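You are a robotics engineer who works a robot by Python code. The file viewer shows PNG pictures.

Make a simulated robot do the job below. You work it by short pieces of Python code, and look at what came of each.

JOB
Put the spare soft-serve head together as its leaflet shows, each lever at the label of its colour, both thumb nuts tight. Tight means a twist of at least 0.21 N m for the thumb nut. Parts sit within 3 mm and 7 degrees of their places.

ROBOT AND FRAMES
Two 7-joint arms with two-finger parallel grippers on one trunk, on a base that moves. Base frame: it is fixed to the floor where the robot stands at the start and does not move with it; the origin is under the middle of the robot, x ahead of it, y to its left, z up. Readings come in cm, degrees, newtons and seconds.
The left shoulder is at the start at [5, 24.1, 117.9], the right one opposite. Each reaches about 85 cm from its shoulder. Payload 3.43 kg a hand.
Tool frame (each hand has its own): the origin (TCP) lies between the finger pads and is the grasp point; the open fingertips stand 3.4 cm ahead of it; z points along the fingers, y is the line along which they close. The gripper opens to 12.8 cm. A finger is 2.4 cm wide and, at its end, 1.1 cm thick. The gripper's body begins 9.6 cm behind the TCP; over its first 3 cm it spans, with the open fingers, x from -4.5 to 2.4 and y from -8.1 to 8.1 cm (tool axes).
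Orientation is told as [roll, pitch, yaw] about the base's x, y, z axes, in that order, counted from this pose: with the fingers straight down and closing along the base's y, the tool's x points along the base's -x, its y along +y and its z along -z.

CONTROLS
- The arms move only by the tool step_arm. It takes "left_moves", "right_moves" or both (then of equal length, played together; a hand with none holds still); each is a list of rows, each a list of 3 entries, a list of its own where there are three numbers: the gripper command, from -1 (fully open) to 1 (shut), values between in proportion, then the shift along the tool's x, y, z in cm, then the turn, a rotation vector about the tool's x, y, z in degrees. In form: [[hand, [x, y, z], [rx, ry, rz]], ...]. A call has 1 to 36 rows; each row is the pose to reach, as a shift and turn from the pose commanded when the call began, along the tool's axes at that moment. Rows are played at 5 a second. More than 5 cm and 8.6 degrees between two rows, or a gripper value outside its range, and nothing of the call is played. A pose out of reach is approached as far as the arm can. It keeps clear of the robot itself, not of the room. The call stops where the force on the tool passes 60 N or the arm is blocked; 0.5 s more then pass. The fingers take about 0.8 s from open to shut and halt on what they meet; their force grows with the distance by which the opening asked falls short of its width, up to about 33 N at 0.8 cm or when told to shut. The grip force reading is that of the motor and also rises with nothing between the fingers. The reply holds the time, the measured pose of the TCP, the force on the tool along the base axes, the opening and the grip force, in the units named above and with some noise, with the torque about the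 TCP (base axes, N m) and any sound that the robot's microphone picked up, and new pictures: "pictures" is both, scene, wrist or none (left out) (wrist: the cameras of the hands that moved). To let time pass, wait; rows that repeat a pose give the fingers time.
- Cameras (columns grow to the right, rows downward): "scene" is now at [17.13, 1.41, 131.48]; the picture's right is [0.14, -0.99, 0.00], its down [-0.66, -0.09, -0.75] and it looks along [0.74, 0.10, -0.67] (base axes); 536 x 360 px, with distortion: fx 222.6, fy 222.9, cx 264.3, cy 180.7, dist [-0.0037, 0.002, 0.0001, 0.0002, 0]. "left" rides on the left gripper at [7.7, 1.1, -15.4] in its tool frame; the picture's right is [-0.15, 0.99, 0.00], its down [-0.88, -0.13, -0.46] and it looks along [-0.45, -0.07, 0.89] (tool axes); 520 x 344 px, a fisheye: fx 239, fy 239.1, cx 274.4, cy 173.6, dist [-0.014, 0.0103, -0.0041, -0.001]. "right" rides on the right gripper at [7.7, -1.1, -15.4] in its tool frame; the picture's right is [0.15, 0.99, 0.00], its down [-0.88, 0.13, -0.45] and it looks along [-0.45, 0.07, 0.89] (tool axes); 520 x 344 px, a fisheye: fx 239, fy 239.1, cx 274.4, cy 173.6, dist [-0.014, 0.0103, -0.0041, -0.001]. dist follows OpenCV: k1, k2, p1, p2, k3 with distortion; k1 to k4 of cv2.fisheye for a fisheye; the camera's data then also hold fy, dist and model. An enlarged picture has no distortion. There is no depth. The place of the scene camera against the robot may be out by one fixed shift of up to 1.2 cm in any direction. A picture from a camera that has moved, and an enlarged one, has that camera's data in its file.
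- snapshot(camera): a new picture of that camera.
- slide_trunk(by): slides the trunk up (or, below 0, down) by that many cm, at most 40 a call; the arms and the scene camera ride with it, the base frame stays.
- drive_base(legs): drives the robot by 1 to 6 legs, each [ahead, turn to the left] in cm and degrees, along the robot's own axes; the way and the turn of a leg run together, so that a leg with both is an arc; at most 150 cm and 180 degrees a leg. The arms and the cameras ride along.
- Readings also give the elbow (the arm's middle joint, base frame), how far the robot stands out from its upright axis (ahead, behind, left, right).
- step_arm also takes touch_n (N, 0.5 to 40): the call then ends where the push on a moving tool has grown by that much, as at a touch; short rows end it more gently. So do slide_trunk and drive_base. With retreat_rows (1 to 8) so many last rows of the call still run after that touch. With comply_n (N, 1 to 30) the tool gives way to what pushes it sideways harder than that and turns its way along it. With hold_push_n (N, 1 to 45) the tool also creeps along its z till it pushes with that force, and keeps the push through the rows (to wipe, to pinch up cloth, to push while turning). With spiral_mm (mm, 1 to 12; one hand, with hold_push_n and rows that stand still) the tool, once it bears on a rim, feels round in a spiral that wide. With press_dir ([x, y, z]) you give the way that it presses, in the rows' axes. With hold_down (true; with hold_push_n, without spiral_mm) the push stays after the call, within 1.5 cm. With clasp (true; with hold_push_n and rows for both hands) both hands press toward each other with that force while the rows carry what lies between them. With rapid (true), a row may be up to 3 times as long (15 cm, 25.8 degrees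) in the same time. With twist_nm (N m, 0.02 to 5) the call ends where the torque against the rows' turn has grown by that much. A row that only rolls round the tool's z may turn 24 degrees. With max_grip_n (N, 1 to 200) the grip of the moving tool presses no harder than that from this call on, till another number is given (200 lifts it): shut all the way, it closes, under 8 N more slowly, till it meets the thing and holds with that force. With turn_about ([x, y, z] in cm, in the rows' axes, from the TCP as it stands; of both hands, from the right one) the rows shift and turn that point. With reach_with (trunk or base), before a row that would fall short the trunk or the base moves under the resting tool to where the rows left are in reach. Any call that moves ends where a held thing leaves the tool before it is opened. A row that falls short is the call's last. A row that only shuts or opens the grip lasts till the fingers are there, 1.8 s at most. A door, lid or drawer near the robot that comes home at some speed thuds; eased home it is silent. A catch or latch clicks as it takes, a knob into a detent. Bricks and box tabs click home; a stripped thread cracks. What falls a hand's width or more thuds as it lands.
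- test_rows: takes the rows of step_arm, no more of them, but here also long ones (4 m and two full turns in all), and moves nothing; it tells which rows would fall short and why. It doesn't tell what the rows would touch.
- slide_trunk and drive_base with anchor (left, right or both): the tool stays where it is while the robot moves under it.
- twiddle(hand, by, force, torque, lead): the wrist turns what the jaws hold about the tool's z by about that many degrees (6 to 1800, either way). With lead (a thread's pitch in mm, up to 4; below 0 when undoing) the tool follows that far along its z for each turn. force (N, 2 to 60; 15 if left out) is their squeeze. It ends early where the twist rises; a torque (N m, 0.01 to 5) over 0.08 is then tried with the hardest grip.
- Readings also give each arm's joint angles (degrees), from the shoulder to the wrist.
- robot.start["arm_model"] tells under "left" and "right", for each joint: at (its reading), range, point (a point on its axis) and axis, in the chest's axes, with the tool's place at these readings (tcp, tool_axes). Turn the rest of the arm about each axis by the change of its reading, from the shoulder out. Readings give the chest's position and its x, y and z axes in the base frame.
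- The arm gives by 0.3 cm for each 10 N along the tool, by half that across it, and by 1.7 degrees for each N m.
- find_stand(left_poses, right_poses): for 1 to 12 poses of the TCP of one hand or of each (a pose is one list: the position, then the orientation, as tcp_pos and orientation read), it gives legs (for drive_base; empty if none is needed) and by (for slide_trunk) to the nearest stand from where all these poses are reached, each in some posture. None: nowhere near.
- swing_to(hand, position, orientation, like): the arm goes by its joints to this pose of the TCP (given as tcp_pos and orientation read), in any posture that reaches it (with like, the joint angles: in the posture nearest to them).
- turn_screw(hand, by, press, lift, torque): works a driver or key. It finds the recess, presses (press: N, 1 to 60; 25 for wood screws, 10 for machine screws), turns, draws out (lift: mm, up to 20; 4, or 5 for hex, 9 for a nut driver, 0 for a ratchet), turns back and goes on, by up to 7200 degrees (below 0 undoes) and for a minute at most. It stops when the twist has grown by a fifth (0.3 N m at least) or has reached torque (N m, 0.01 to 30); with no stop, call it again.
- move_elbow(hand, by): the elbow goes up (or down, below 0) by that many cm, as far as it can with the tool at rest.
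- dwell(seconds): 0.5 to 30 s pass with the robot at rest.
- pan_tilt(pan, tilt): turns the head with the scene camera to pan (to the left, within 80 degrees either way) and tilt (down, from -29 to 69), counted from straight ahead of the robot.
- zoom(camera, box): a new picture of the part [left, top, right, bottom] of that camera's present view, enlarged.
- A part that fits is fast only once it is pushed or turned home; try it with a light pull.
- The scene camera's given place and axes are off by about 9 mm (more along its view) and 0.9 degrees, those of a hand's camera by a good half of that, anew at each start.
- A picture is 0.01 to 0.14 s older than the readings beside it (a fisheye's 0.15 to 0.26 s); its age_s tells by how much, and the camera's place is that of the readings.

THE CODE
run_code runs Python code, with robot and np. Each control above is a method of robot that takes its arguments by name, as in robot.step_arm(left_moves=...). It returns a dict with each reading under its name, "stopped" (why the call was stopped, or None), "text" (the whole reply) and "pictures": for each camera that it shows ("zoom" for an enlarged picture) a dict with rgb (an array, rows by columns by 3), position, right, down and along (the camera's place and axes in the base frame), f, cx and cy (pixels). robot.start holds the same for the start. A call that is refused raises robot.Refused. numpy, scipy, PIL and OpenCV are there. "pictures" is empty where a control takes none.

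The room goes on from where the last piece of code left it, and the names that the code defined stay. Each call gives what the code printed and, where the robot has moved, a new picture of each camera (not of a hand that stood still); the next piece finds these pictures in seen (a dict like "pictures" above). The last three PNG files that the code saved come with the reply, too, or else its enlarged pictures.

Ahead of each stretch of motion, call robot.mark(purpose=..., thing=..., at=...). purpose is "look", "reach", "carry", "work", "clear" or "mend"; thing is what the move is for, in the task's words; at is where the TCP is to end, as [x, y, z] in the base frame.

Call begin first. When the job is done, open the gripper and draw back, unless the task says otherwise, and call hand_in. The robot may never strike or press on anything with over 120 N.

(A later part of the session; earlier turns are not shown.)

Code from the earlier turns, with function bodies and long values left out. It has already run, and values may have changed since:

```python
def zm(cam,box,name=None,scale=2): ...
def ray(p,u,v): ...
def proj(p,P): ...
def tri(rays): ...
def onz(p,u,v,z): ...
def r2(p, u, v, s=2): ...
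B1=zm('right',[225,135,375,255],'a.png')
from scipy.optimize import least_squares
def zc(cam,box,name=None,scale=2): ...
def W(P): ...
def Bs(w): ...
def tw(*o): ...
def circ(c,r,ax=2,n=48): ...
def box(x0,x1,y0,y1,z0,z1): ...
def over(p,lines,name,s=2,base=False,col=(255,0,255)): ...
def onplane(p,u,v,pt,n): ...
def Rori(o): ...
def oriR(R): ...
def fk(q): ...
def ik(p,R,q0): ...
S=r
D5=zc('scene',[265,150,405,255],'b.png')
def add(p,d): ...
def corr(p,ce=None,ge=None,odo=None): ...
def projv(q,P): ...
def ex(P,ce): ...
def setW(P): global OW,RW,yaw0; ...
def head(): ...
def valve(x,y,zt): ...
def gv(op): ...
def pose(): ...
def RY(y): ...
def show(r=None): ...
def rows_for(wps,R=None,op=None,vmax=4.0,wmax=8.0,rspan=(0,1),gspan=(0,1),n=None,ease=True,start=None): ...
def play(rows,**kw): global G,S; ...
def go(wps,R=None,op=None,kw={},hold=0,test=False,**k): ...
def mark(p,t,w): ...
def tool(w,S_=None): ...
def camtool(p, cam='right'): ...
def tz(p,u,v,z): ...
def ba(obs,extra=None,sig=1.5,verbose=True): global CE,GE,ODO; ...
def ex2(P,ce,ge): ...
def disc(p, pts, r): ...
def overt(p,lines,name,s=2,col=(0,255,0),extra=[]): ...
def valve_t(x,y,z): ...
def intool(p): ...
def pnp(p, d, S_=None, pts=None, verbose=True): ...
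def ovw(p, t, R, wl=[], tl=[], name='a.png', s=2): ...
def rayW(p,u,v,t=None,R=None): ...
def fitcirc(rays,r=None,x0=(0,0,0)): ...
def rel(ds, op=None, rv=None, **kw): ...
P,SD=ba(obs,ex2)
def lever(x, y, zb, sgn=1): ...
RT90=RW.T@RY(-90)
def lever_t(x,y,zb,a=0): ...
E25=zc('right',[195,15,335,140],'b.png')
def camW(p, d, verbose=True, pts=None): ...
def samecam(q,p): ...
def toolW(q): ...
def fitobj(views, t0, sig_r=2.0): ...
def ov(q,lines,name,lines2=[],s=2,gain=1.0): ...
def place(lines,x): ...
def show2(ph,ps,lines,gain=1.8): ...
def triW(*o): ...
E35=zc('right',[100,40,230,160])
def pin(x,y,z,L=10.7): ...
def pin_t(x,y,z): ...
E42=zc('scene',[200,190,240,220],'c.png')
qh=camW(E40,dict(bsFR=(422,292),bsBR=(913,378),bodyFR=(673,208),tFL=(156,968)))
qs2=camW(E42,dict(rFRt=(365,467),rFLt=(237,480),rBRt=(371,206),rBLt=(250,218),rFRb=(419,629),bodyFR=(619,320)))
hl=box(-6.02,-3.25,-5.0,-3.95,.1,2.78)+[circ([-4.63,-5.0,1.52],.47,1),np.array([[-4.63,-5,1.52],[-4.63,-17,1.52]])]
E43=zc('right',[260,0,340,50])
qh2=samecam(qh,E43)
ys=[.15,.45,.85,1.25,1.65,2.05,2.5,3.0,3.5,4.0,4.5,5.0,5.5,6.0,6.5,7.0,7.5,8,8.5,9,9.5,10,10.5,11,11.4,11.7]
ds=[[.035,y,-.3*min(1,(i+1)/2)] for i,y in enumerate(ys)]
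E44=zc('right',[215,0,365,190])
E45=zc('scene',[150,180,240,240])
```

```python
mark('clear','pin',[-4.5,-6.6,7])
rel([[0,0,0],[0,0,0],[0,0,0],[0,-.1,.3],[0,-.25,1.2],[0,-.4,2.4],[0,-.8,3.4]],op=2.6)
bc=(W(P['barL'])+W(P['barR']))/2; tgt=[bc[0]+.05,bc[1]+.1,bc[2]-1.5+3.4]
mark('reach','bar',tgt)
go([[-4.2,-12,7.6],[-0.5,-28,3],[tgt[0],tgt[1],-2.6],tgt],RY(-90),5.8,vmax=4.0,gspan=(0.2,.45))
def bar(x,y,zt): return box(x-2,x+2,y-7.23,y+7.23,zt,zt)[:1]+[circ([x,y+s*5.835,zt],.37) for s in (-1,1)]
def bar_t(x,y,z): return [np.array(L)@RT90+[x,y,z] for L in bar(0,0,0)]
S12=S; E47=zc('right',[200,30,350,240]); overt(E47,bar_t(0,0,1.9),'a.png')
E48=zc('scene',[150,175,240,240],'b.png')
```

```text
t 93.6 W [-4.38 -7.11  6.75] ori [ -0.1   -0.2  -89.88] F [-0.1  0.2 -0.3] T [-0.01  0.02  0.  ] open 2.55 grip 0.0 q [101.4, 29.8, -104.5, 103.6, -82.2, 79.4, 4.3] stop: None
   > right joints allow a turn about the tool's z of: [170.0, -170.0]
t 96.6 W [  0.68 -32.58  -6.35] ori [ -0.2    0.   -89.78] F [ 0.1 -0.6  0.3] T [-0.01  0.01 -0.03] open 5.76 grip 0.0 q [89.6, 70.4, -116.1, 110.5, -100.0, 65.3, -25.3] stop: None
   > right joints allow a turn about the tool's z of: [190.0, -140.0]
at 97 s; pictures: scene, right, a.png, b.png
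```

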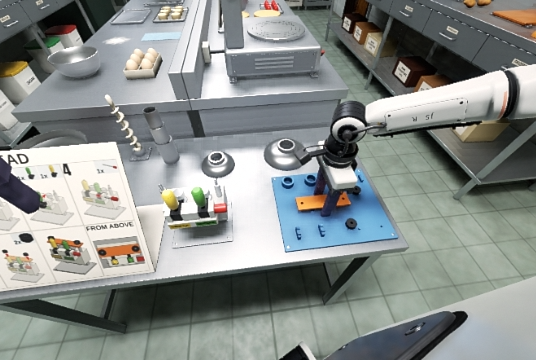

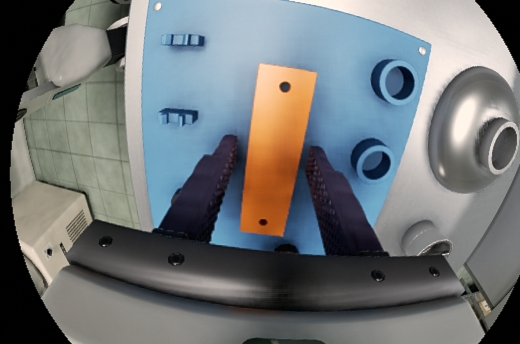

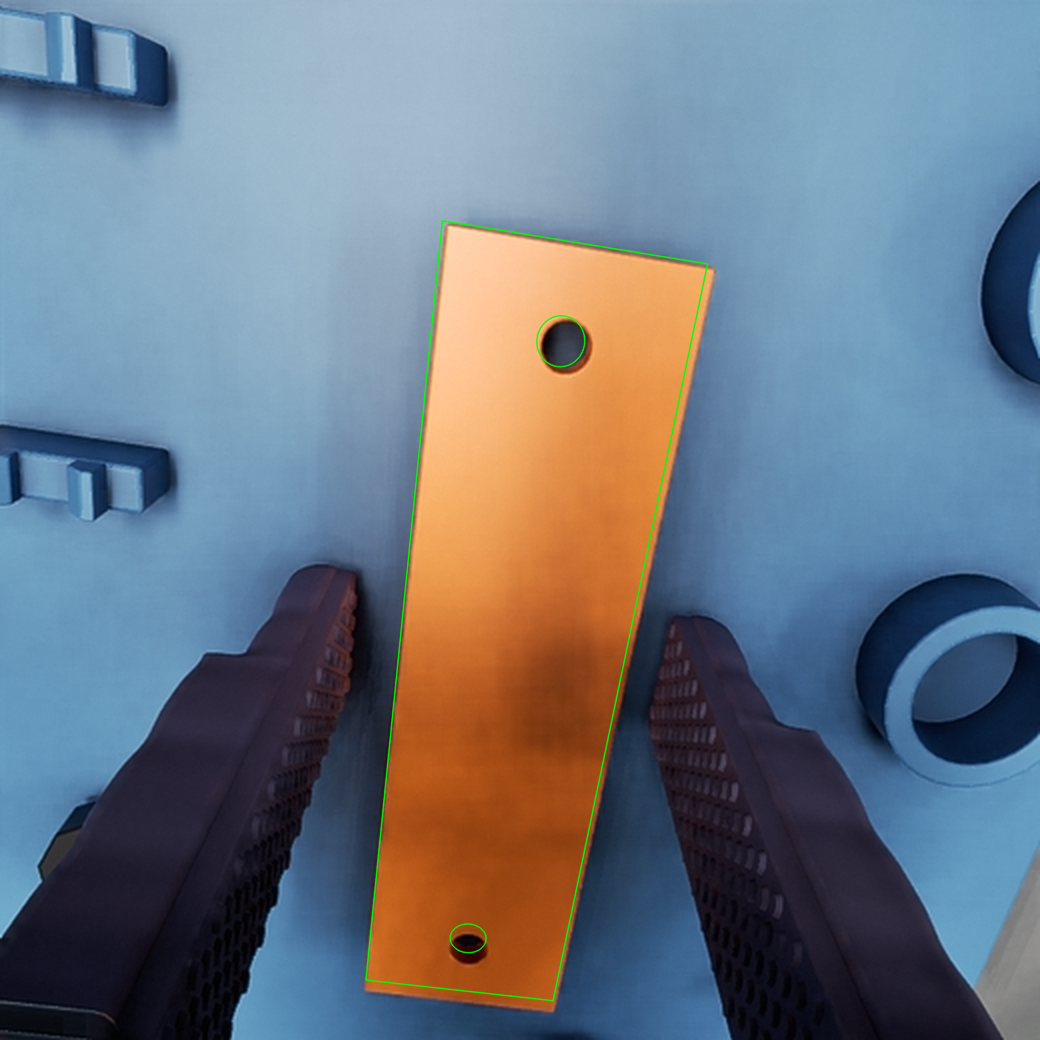

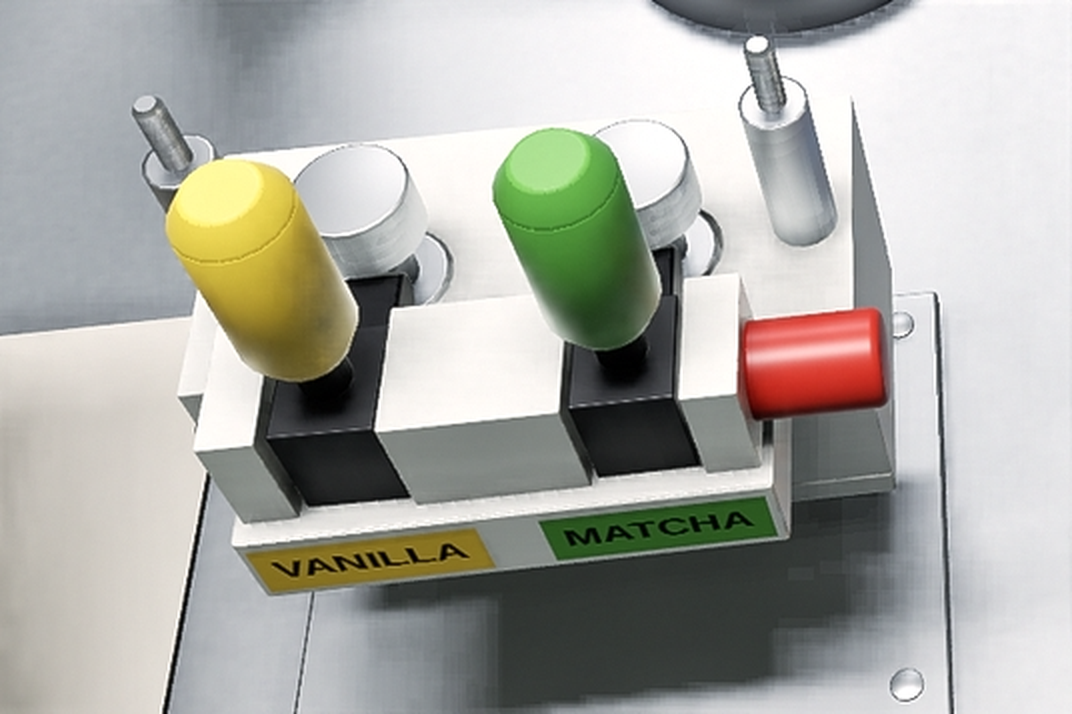

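```python
mark('reach','bar',tgt)
sh=[-.08,.05,0]
play([[gv(4.9),sh,[0,0,0]],[gv(4.3),sh,[0,0,0]],[1,sh,[0,0,0]],[1,sh,[0,0,0]],[1,sh,[0,0,0]]])
c=W(pose()[0]); tgt=[.15,-.1,9.05]
mark('carry','bar',tgt)
go([c+[0,0,2.0],[.8,-26,6.0],[.8,-14,13.2],[.5,-3.2,14.2],[.2,-.1,12.0],tgt],RY(-90),vmax=3.2)
S13=S; E49=zc('right',[200,30,350,240]); overt(E49,bar_t(0,0,1.8),'a.png',extra=[circ([0,s*5.835,5.87],.3) for s in (-1,1)])
E50=zc('scene',[145,165,240,235],'b.png')
E51=zc('right',[265,65,305,105],'c.png')
```

```text
t 98.1 W [  0.85 -32.79  -6.32] ori [ -0.2    0.   -90.28] F [0.6 0.7 0.3] T [-0.02 -0.01 -0.02] open 3.88 grip 33.2 q [89.5, 70.6, -116.0, 110.3, -99.9, 65.3, -25.2] stop: None
   > right joints allow a turn about the tool's z of: [190.0, -140.0]
t 102.5 W [-0.04 -0.    9.15] ori [  0.1    0.4  -89.88] F [ 0.9 -0.  -0.9] T [-0.01  0.01  0.  ] open 3.88 grip 32.4 q [101.4, 17.0, -102.6, 81.8, -77.9, 82.2, -4.9] stop: None
   > right joints allow a turn about the tool's z of: [180.0, -160.0]
at 102 s; pictures: scene, right, a.png, b.png, c.png
```

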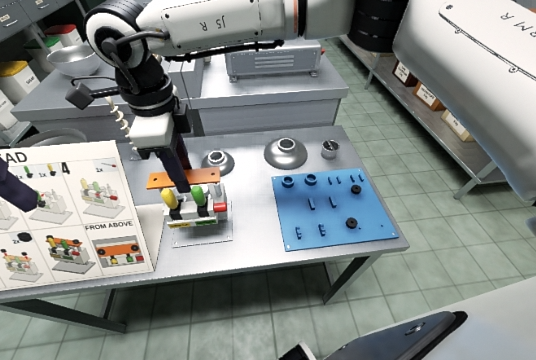

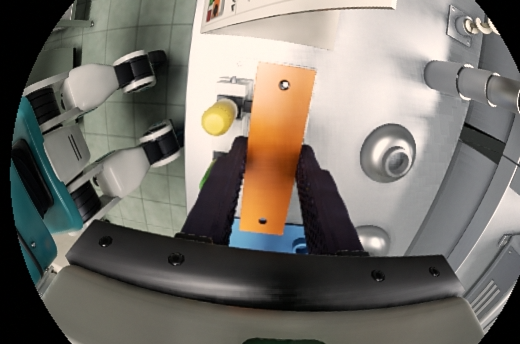

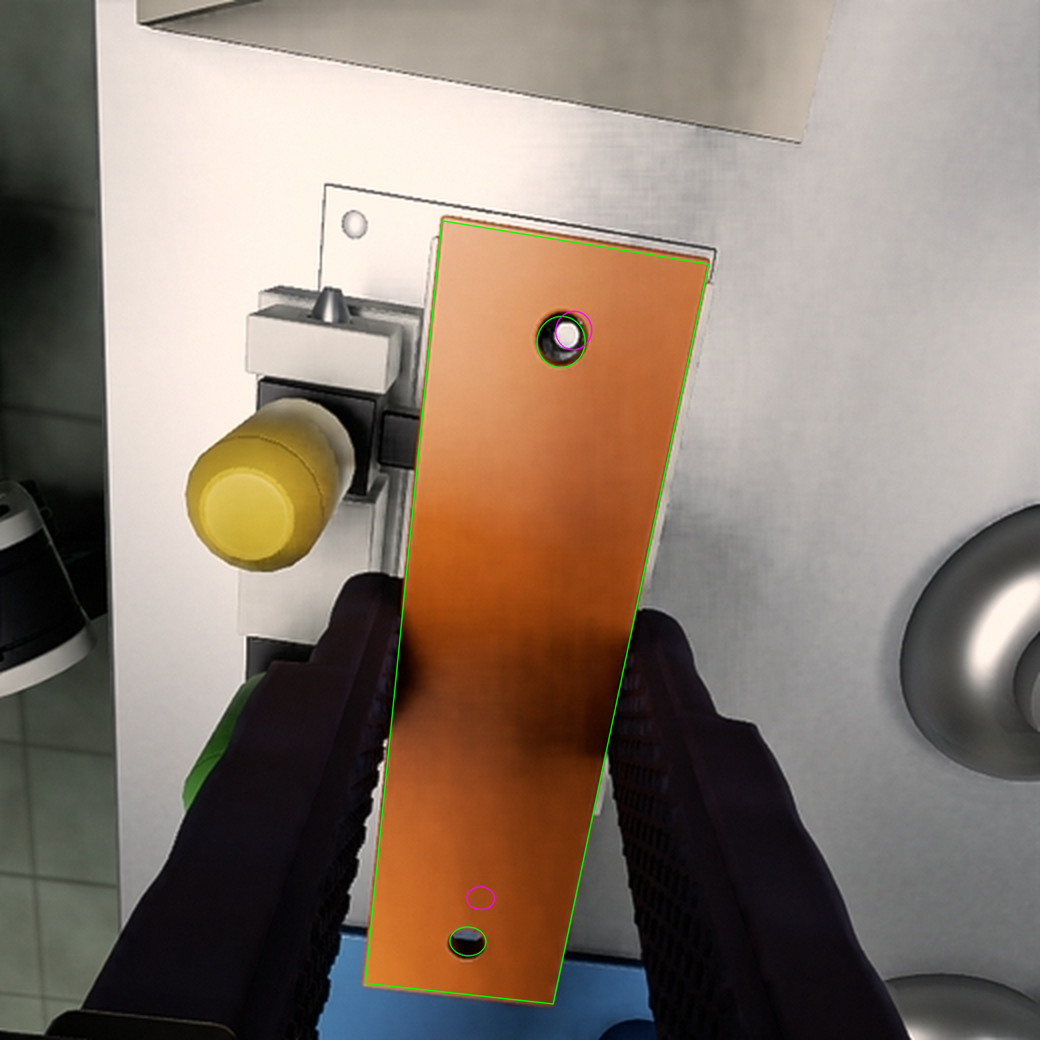

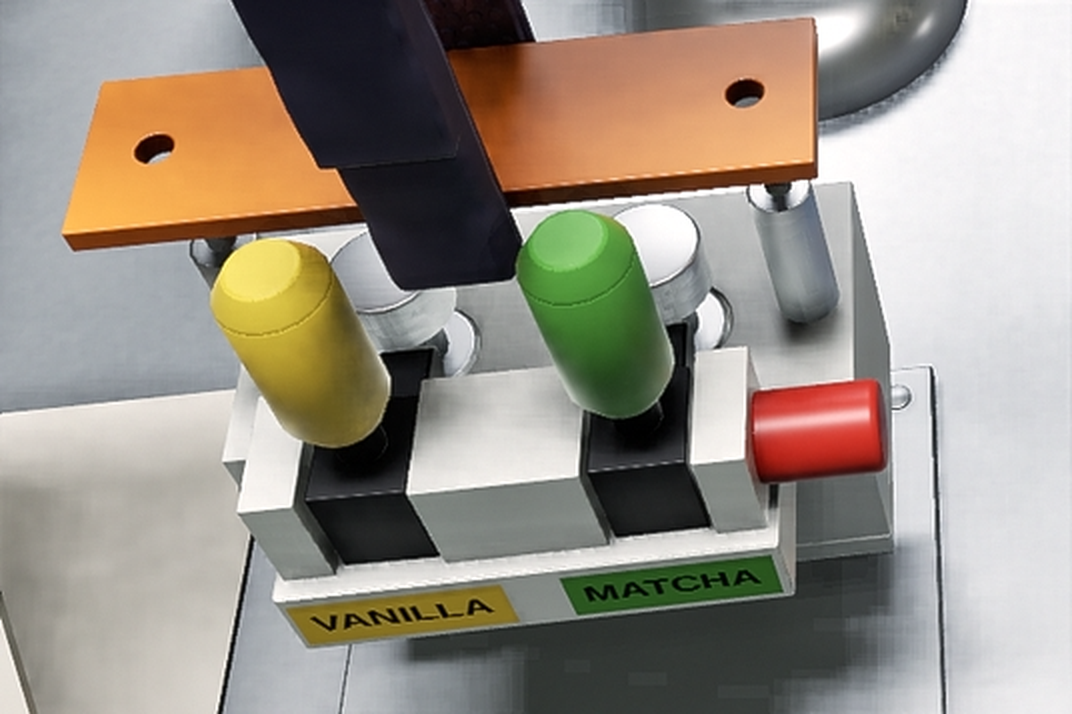

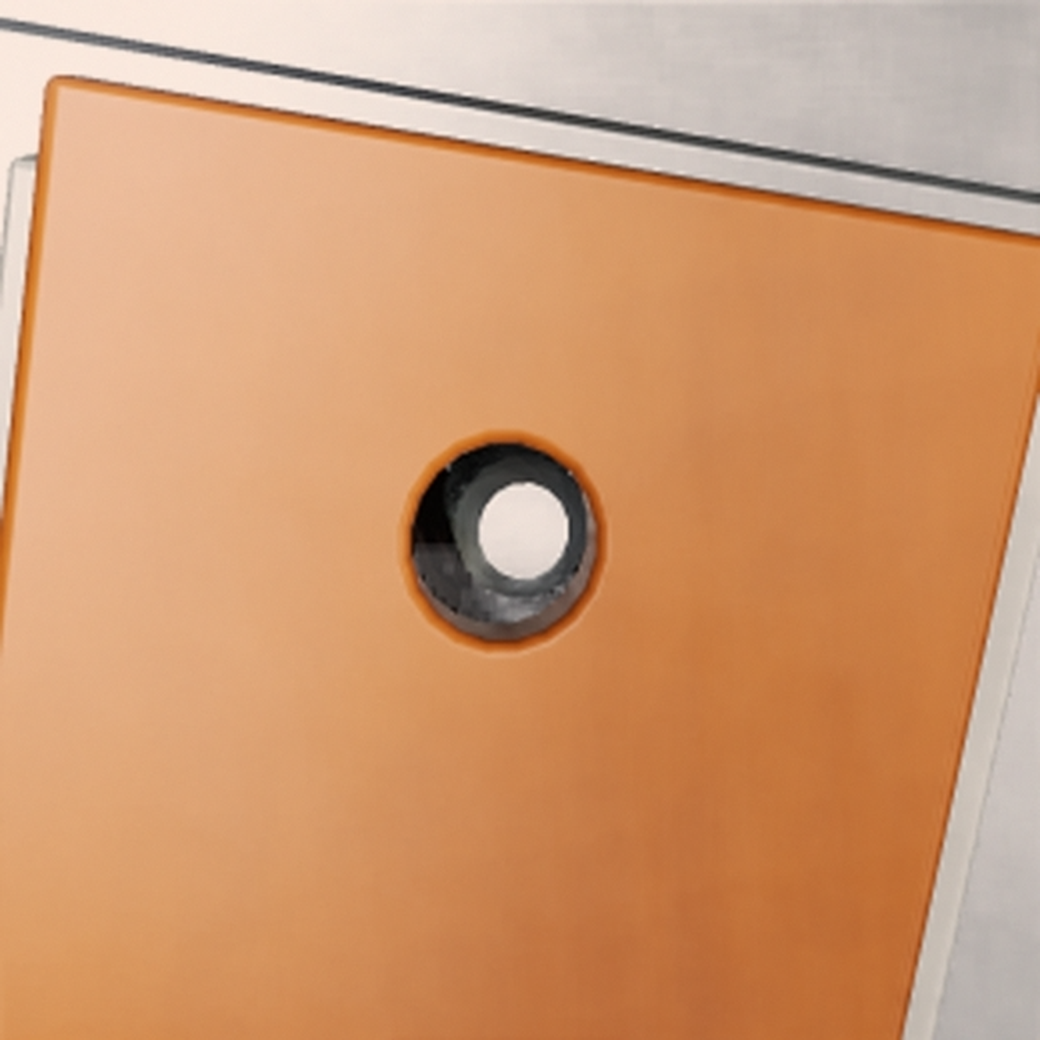

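```python
qh=camW(E49,dict(bsFL=(354,223),lFLt=(248,314),lBLt=(392,334),lFRt=(246,371),lBRt=(387,392),midFRt=(236,633),studL=(567,334),bodyFL=(433,237),bodyBL=(714,282)))
qs=camW(E50,dict(midFLt=(405,495),midFRt=(580,478),midBLt=(422,380),midFRb=(609,543),midFLb=(443,561),rFRt=(747,459),rFLt=(691,463),rBRt=(747,347),lFLt=(237,513),lFRt=(294,508),lFRb=(335,573),bodyBR=(851,182),bsBR=(899,396)))
x=fitobj([(qh,[((0,5.835,0),(561,337)),((0,-5.835,0),(467,944)),((-2,7.23,0),(442,219)),((2,7.23,0),(709,262)),((-2,-7.23,0),(364,987)),((2,-7.23,0),(553,1006))]),(qs,[((0,5.835,0),(154,148)),((0,-5.835,0),(744,93)),((-2,7.23,0),(62,235)),((2,7.23,0),(102,82)),((-2,-7.23,0),(812,162)),((2,-7.23,0),(813,18))])],[0,0,7])
print([ (L[0]).round(2) for L in place([[[0,5.835,-.5]],[[0,-5.835,-.5]]],x)],W(P['studL']).round(2),W(P['studR']).round(2))
q3=samecam(qh,E51)
for uv,z in (((504,542),x[2]),((523,531),5.87)):
    o,d=r2(q3,*uv); print((o+d*(z-o[2])/d[2]).round(2))
print(toolW(qh)[0])
```

```text
right dx [ 0.03  0.08  0.07 -0.03 -0.08  0.03] res [1.0, 1.0, 2.0, 1.0, 2.0, 2.0, 1.0, 1.0, 1.0]
scene dx [ 0.09 -0.05 -0.06  0.03  0.01  0.01] res [3.0, 2.0, 1.0, 1.0, 3.0, 2.0, 2.0, 1.0, 1.0, 2.0, 1.0, 1.0, 2.0]
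obj [-0.23  0.08  7.45 -0.16 -0.18  0.1 ] res [1.0, 4.0, 5.0, 3.0, 5.0, 4.0, 3.0, 4.0, 2.0, 3.0, 6.0, 7.0]
[array([-0.24,  5.91,  6.93]), array([-0.22, -5.76,  6.96])] [-0.03  5.83  5.87] [-0.   -5.83  5.86]
[-0.21  5.89  7.45]
[-0.03  5.8   5.87]
[-1.94607224e-01 -5.51327163e-03  9.23113233e+00]
at 102 s; pictures: none, as the robot has not moved
```

```python
mark('carry','bar',[0,-.08,6.3])
dx,dy=.19,-.08
rel([[dx*.7,dy*.7,-.2],[dx,dy,-.5]]+[[dx,dy,-z] for z in (.8,1.1,1.4,1.75,2.1,2.4,2.62,2.8,2.95,3.1)],touch_n=4)
E52=zc('right',[200,30,350,240],'a.png'); E53=zc('scene',[145,165,240,235],'b.png')
```

```text
t 105.5 W [ 0.17 -0.2   6.4 ] ori [ -0.1    0.1  -89.78] F [0.2 0.5 0.5] T [ 0.06 -0.    0.01] open 3.88 grip 33.0 q [98.8, 16.9, -104.0, 81.4, -79.9, 80.0, -4.9] stop: stopped in row 12 (right hand): the force on the tool changed by as much as was asked; the commanded pose now lies on the row's line, as far along as the tool got
   > right joints allow a turn about the tool's z of: [180.0, -160.0]
   > stopped in row 12 (right hand): the force on the tool changed by as much as was asked; the commanded pose now lies on the row's line, as far along as the tool got
at 105 s; pictures: scene, right, a.png, b.png
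```

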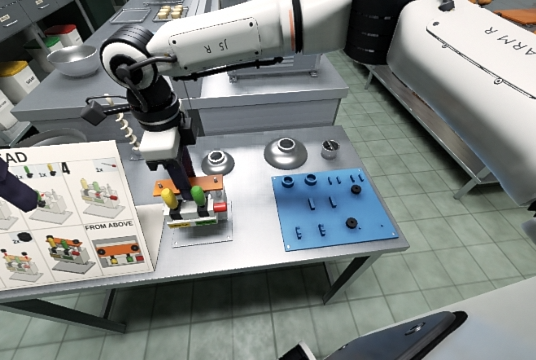

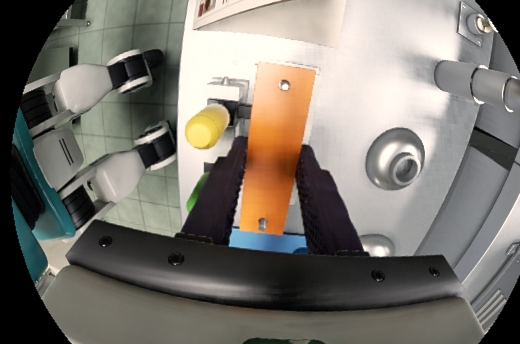

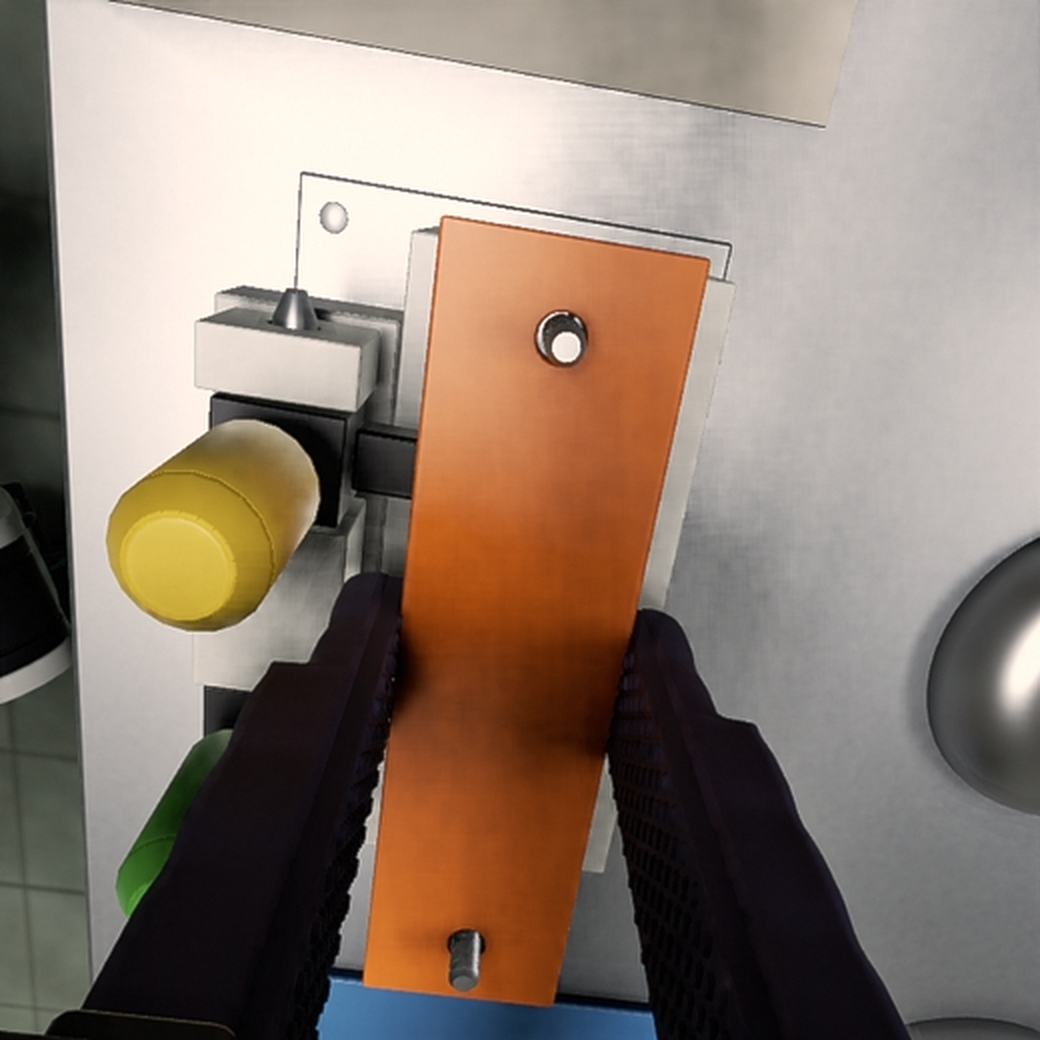

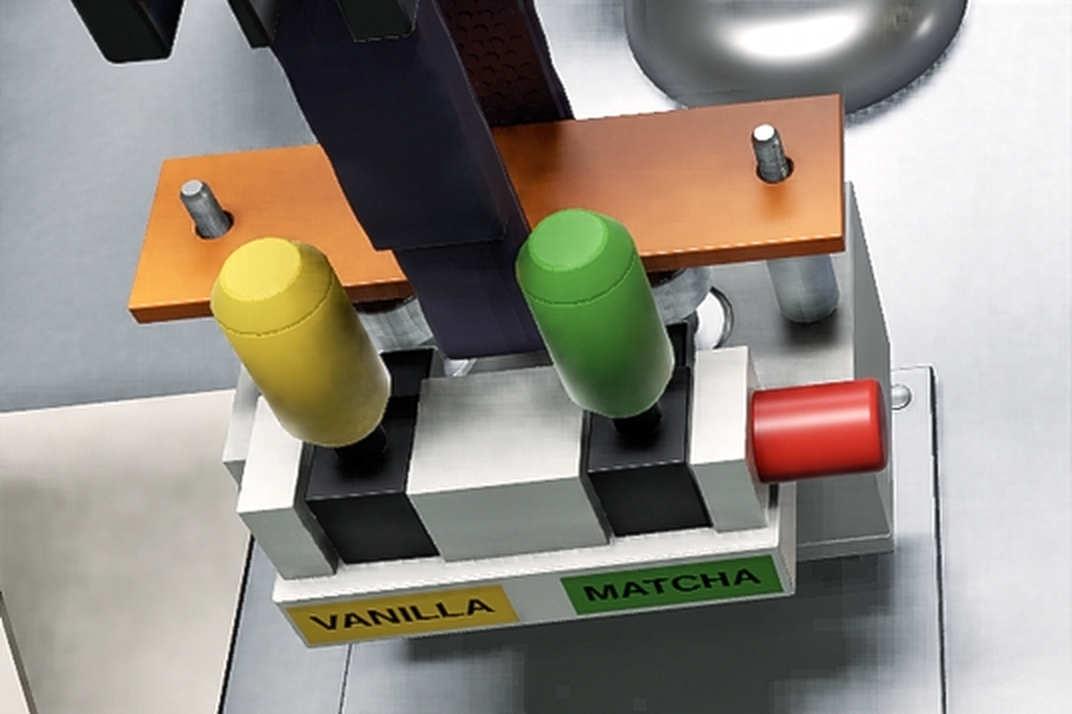

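```python
mark('clear','bar',[.15,-.15,13.6])
rel([[0,0,0],[0,0,0],[0,0,0],[0,0,.6],[0,0,2.0],[0,0,3.9],[0,0,5.8],[0,0,7.1]],op=4.6)
def onZ(p,u,v,Z): o,d=rayW(p,u,v); return o+d*(Z-o[2])/d[2]
print('peg',tw((D5,703,529),(B1,348,314)))
c_=onZ(E25,289,839,-8.61); print('nutB',c_.round(2))
for uv in ((281,742),(352,769),(383,825),(378,882),(346,922),(283,935),(226,910),(193,853),(195,795),(232,751)):
    v=onZ(E25,*uv,-8.61)-c_; print(np.hypot(v[0],v[1]).round(2),(np.degrees(np.arctan2(v[1],v[0]))%36).round(1),end=' | ')
print()
print('hole r',[np.linalg.norm(onZ(E25,*uv,-8.61)-c_).round(2) for uv in ((262,836),(316,842),(290,812),(287,867))])
z=zc('scene',[95,125,155,185],'b.png'); LS=z
z=zc('left',[185,225,245,285],'c.png'); LL_=z
ov(E35,[],'a.png',gain=1.6)
```

```text
t 108.0 W [ 0.09 -0.25 13.53] ori [ -0.     0.1  -89.78] F [ 0.8 -0.1 -0.6] T [-0.03  0.03  0.  ] open 4.57 grip 0.0 q [104.8, 17.2, -99.8, 80.6, -75.2, 87.1, -5.8] stop: None
   > right joints allow a turn about the tool's z of: [200.0, -160.0]
peg (array([ -7.82, -40.28,  -9.87]), [0.04, 0.04])
nutB [  3.65 -43.4   -8.61]
1.35 25.5 | 1.39 17.1 | 1.39 16.6 | 1.39 17.6 | 1.42 21.1 | 1.44 17.2 | 1.47 17.5 | 1.43 16.4 | 1.42 18.4 | 1.4 19.4 | 
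hole r [np.float64(0.39), np.float64(0.39), np.float64(0.39), np.float64(0.41)]
at 108 s; pictures: scene, right, b.png, c.png, a.png
```

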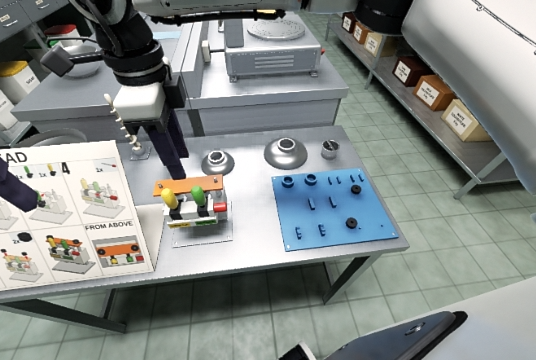

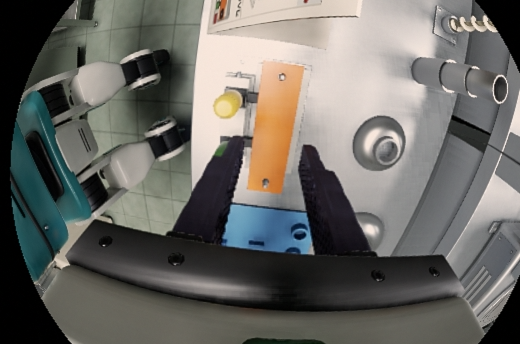

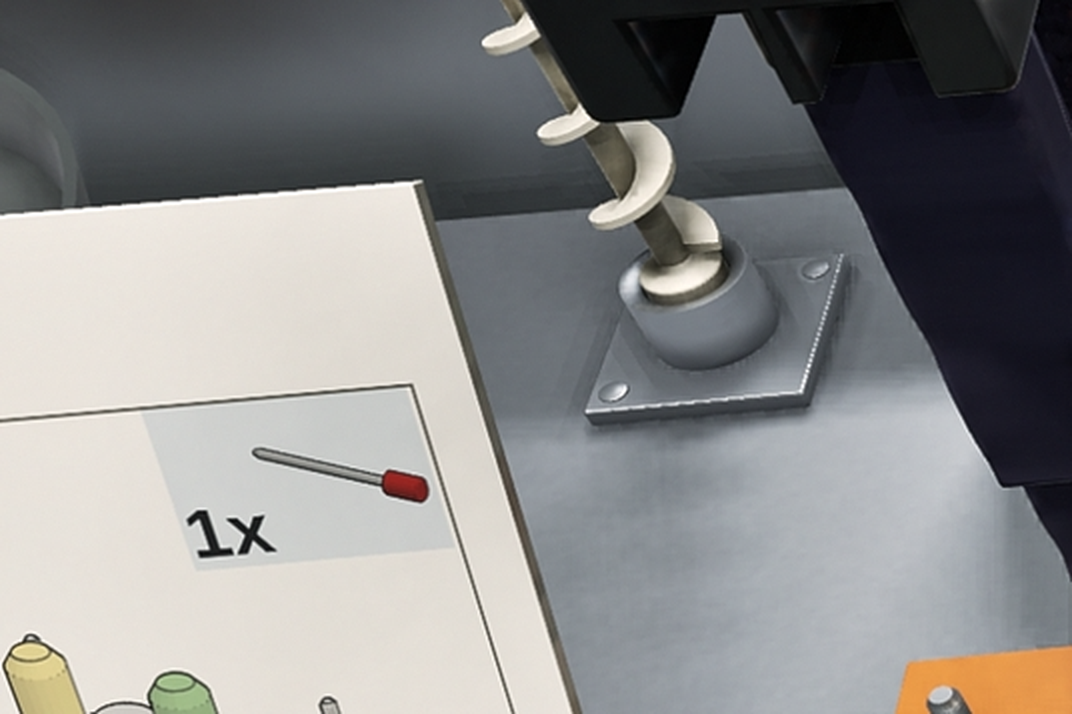

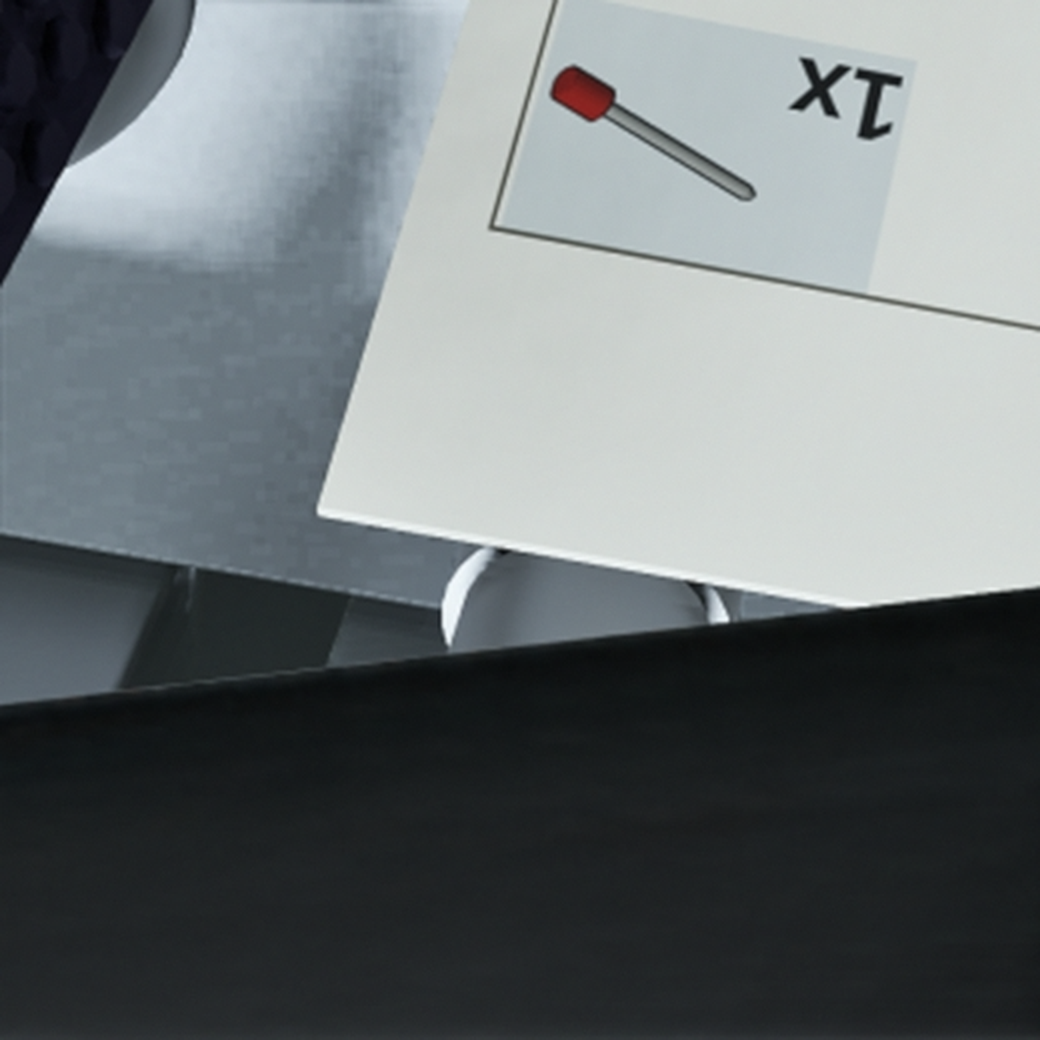

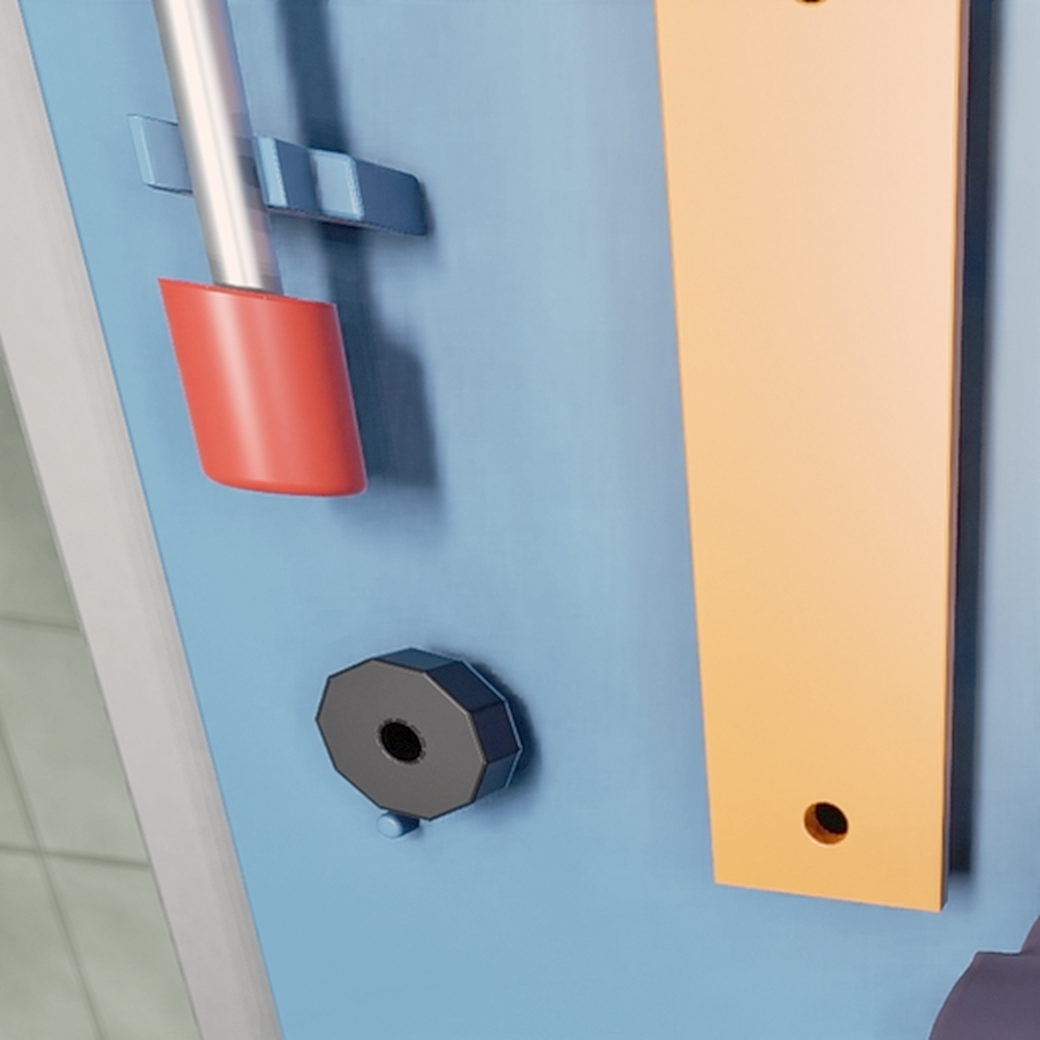

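```python
print('leaflet corner',tw((LS,417,182),(LL_,317,512)))
nF=W(P['nutF']); nB=W(P['nutB']); print(nF,nB)
tgt=[nF[0]+.1,nF[1]+.15,nF[2]-1.3+3.4]
mark('reach','first thumb nut',tgt)
go([[-1.0,-9,13.4],[-5.5,-31,6],[tgt[0],tgt[1],-2.8],tgt],RY(-90),4.2,vmax=4.2,gspan=(0.2,.45))
def nut_t(x,y,z,a=18,h=1.3):
    t=np.radians(a+36*np.arange(11)); return [np.c_[x+1.41*np.sin(t),y+1.41*np.cos(t),np.full(11,z+d)] for d in (0,h)]+[circ([x,y,z],.39)]
S14=S; E54=zc('right',[235,115,315,195]); overt(E54,nut_t(0,0,2.1),'a.png')
E55=zc('scene',[325,200,380,245],'b.png')
```

```text
leaflet corner (array([ 2.87, 10.72, 15.64]), [0.04, 0.04])
[ -6.63730543 -38.27018935  -8.62577801] [  3.73243201 -43.61778733  -8.60940867]
t 111.6 W [ -6.41 -38.2   -6.68] ori [ -0.2    0.   -89.78] F [ 0.3  0.5 -0.9] T [0.   0.01 0.  ] open 4.28 grip 0.0 q [86.7, 87.5, -116.8, 125.2, -108.4, 65.9, -25.9] stop: None
   > right joints allow a turn about the tool's z of: [190.0, -140.0]
at 112 s; pictures: scene, right, a.png, b.png
```

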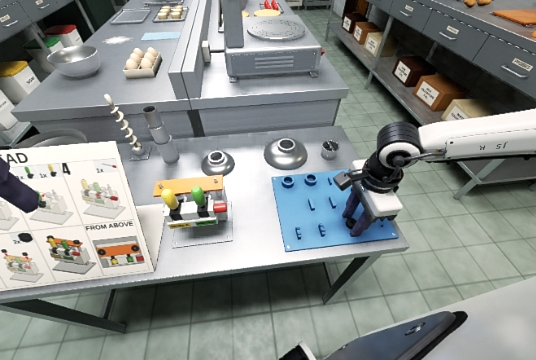

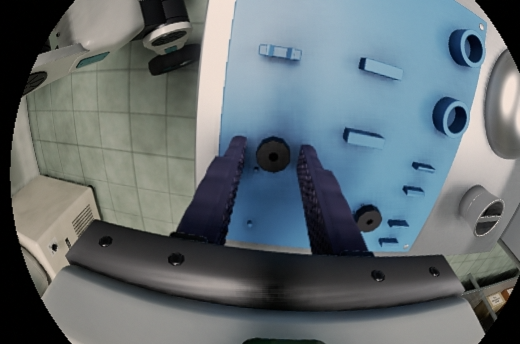

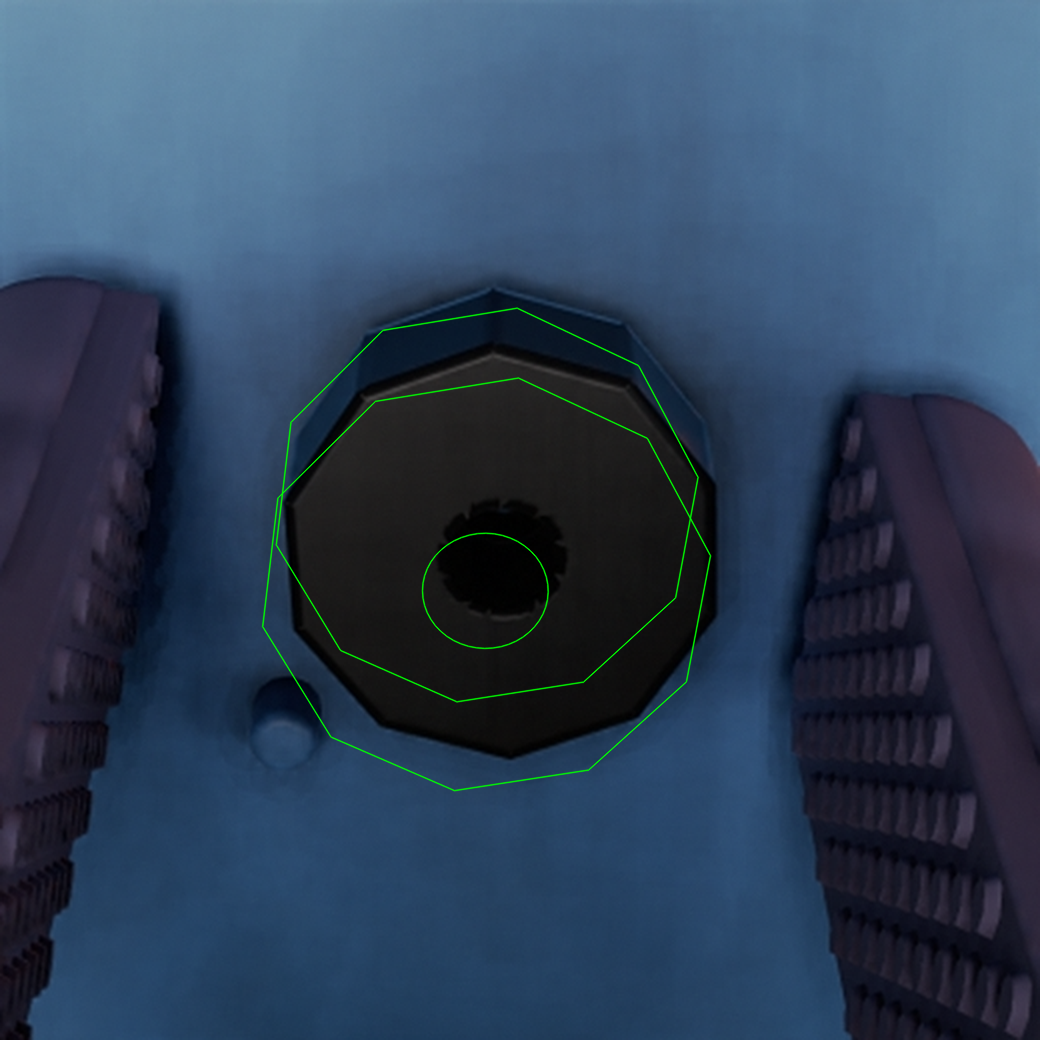

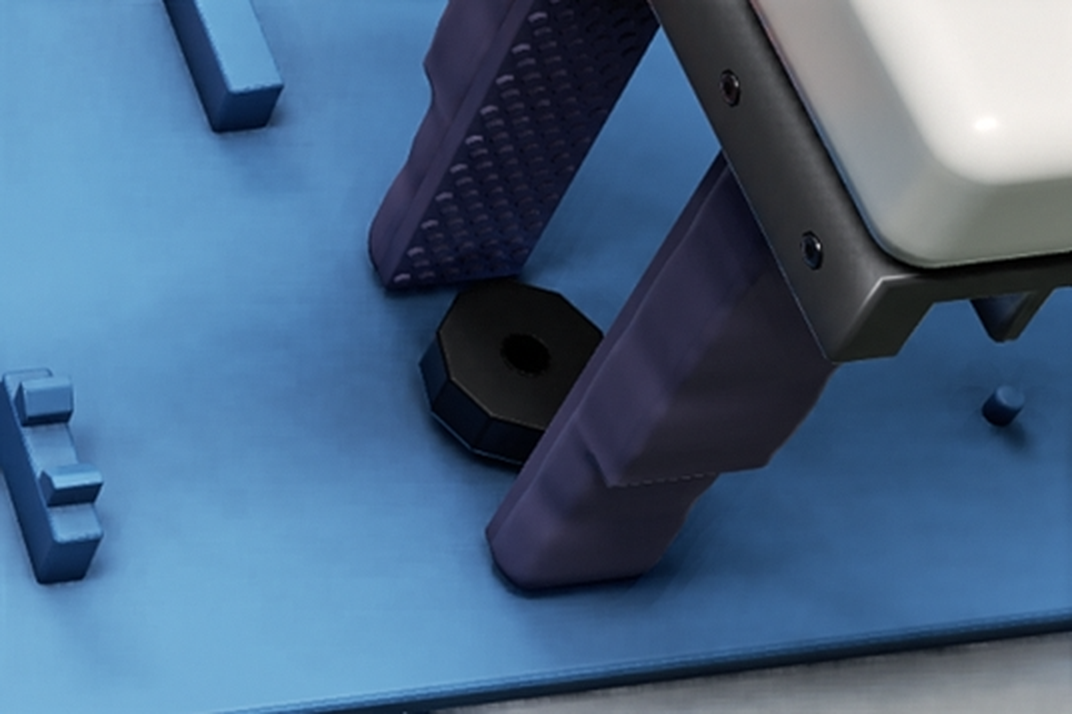

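```python
def fitnut(p,uv,R=1.43):
    q=intool(p); uv=np.array(uv,float)
    def f(x):
        t=np.radians(x[3]+36*np.arange(10)); V=(projv(q,np.c_[x[0]+R*np.sin(t),x[1]+R*np.cos(t),np.full(10,x[2])])+.5)*2-.5
        return np.concatenate([V[np.argmin(np.linalg.norm(V-u,axis=1))]-u for u in uv])
    best=min((least_squares(f,[0,0,2,a]) for a in (0,12,24)),key=lambda s:s.cost); print(best.x.round(2),np.abs(best.fun).max().round(1)); return best.x
x=fitnut(E54,[(494,347),(631,380),(716,485),(717,614),(641,717),(511,759),(381,725),(293,627),(285,500),(361,391)])
print(tz(E54,502,558,x[2]))
```

```text
[1.00e-02 1.10e-01 2.63e+00 2.84e+01] 3.1
[0.00716152 0.10708197 2.63412745]
at 112 s; pictures: none, as the robot has not moved
```

```python
def scene_in_tool(p,S_,marks):
    q=corr(dict(p,g=None)); t=np.array(S_['right_tcp_pos']); R=Rori(S_['right_orientation'])
    def un(x):
        o=dict(q); o['position']=R.T@(q['position']-t)+x; o['right'],o['down'],o['along']=[R.T@q[k] for k in ('right','down','along')]; return o
    X=np.array([m[0] for m in marks],float); uv=np.array([m[1] for m in marks],float)
    s=least_squares(lambda x:np.r_[(((projv(un(x),X)+.5)*2-.5-uv)/3).ravel(),x/.25],np.zeros(3)); print('shift',s.x.round(2),(s.fun[:-3]*3).round(0)); return un(s.x)
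qs=scene_in_tool(E55,S14,[((1.17,2.29,3.4),(388,292)),((-1.17,2.29,3.4),(522,274))])
print(triW((qs,525,354),(intool(E54),502,558)))
print(tw((E55,525,354),(dict(E54,g=None),502,558)))
```

```text
shift [ 0.16  0.33 -0.09] [ 0. -1. -1.  1.]
(array([0.24, 0.04, 1.84]), [0.1, 0.1])
(array([ -6.62, -38.14,  -8.79]), [0.16, 0.16])
at 112 s; pictures: none, as the robot has not moved
```

```python
mark('reach','first thumb nut',[nF[0],nF[1],-6.5])
sh=[.24,.08,-.13]; rv=[0,0,-10.4]
play([[gv(3.8),[.15,.05,-.08],[0,0,-6]],[gv(3.3),sh,rv],[gv(2.9),sh,rv],[1,sh,rv],[1,sh,rv],[1,sh,rv]])
E56=zc('right',[235,115,315,195]); overt(E56,nut_t(0,0,2.1),'a.png')
mark('carry','first thumb nut',[nF[0],nF[1],-5])
play([[1,[0,0,-z],[0,0,0]] for z in (.4,1.0,1.5)])
E57=zc('right',[235,115,315,195]); overt(E57,nut_t(0,0,2.1),'b.png')
E58=zc('scene',[325,200,380,245],'c.png')
```

```text
t 113.2 W [ -6.49 -37.74  -6.6 ] ori [  0.1    0.1  -79.38] F [-0.3 -0.  -0.1] T [0.02 0.01 0.  ] open 2.7 grip 32.9 q [86.2, 87.0, -116.1, 125.4, -108.6, 66.1, -35.6] stop: None
   > right joints allow a turn about the tool's z of: [200.0, -130.0]
t 114.3 W [ -6.56 -37.82  -5.08] ori [  0.1    0.1  -79.38] F [-0.6  0.2 -0.2] T [-0.02  0.01 -0.02] open 2.7 grip 32.7 q [87.5, 88.3, -114.4, 126.7, -107.0, 68.7, -36.2] stop: None
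   > right joints allow a turn about the tool's z of: [200.0, -130.0]
at 114 s; pictures: scene, right, a.png, b.png, c.png
```

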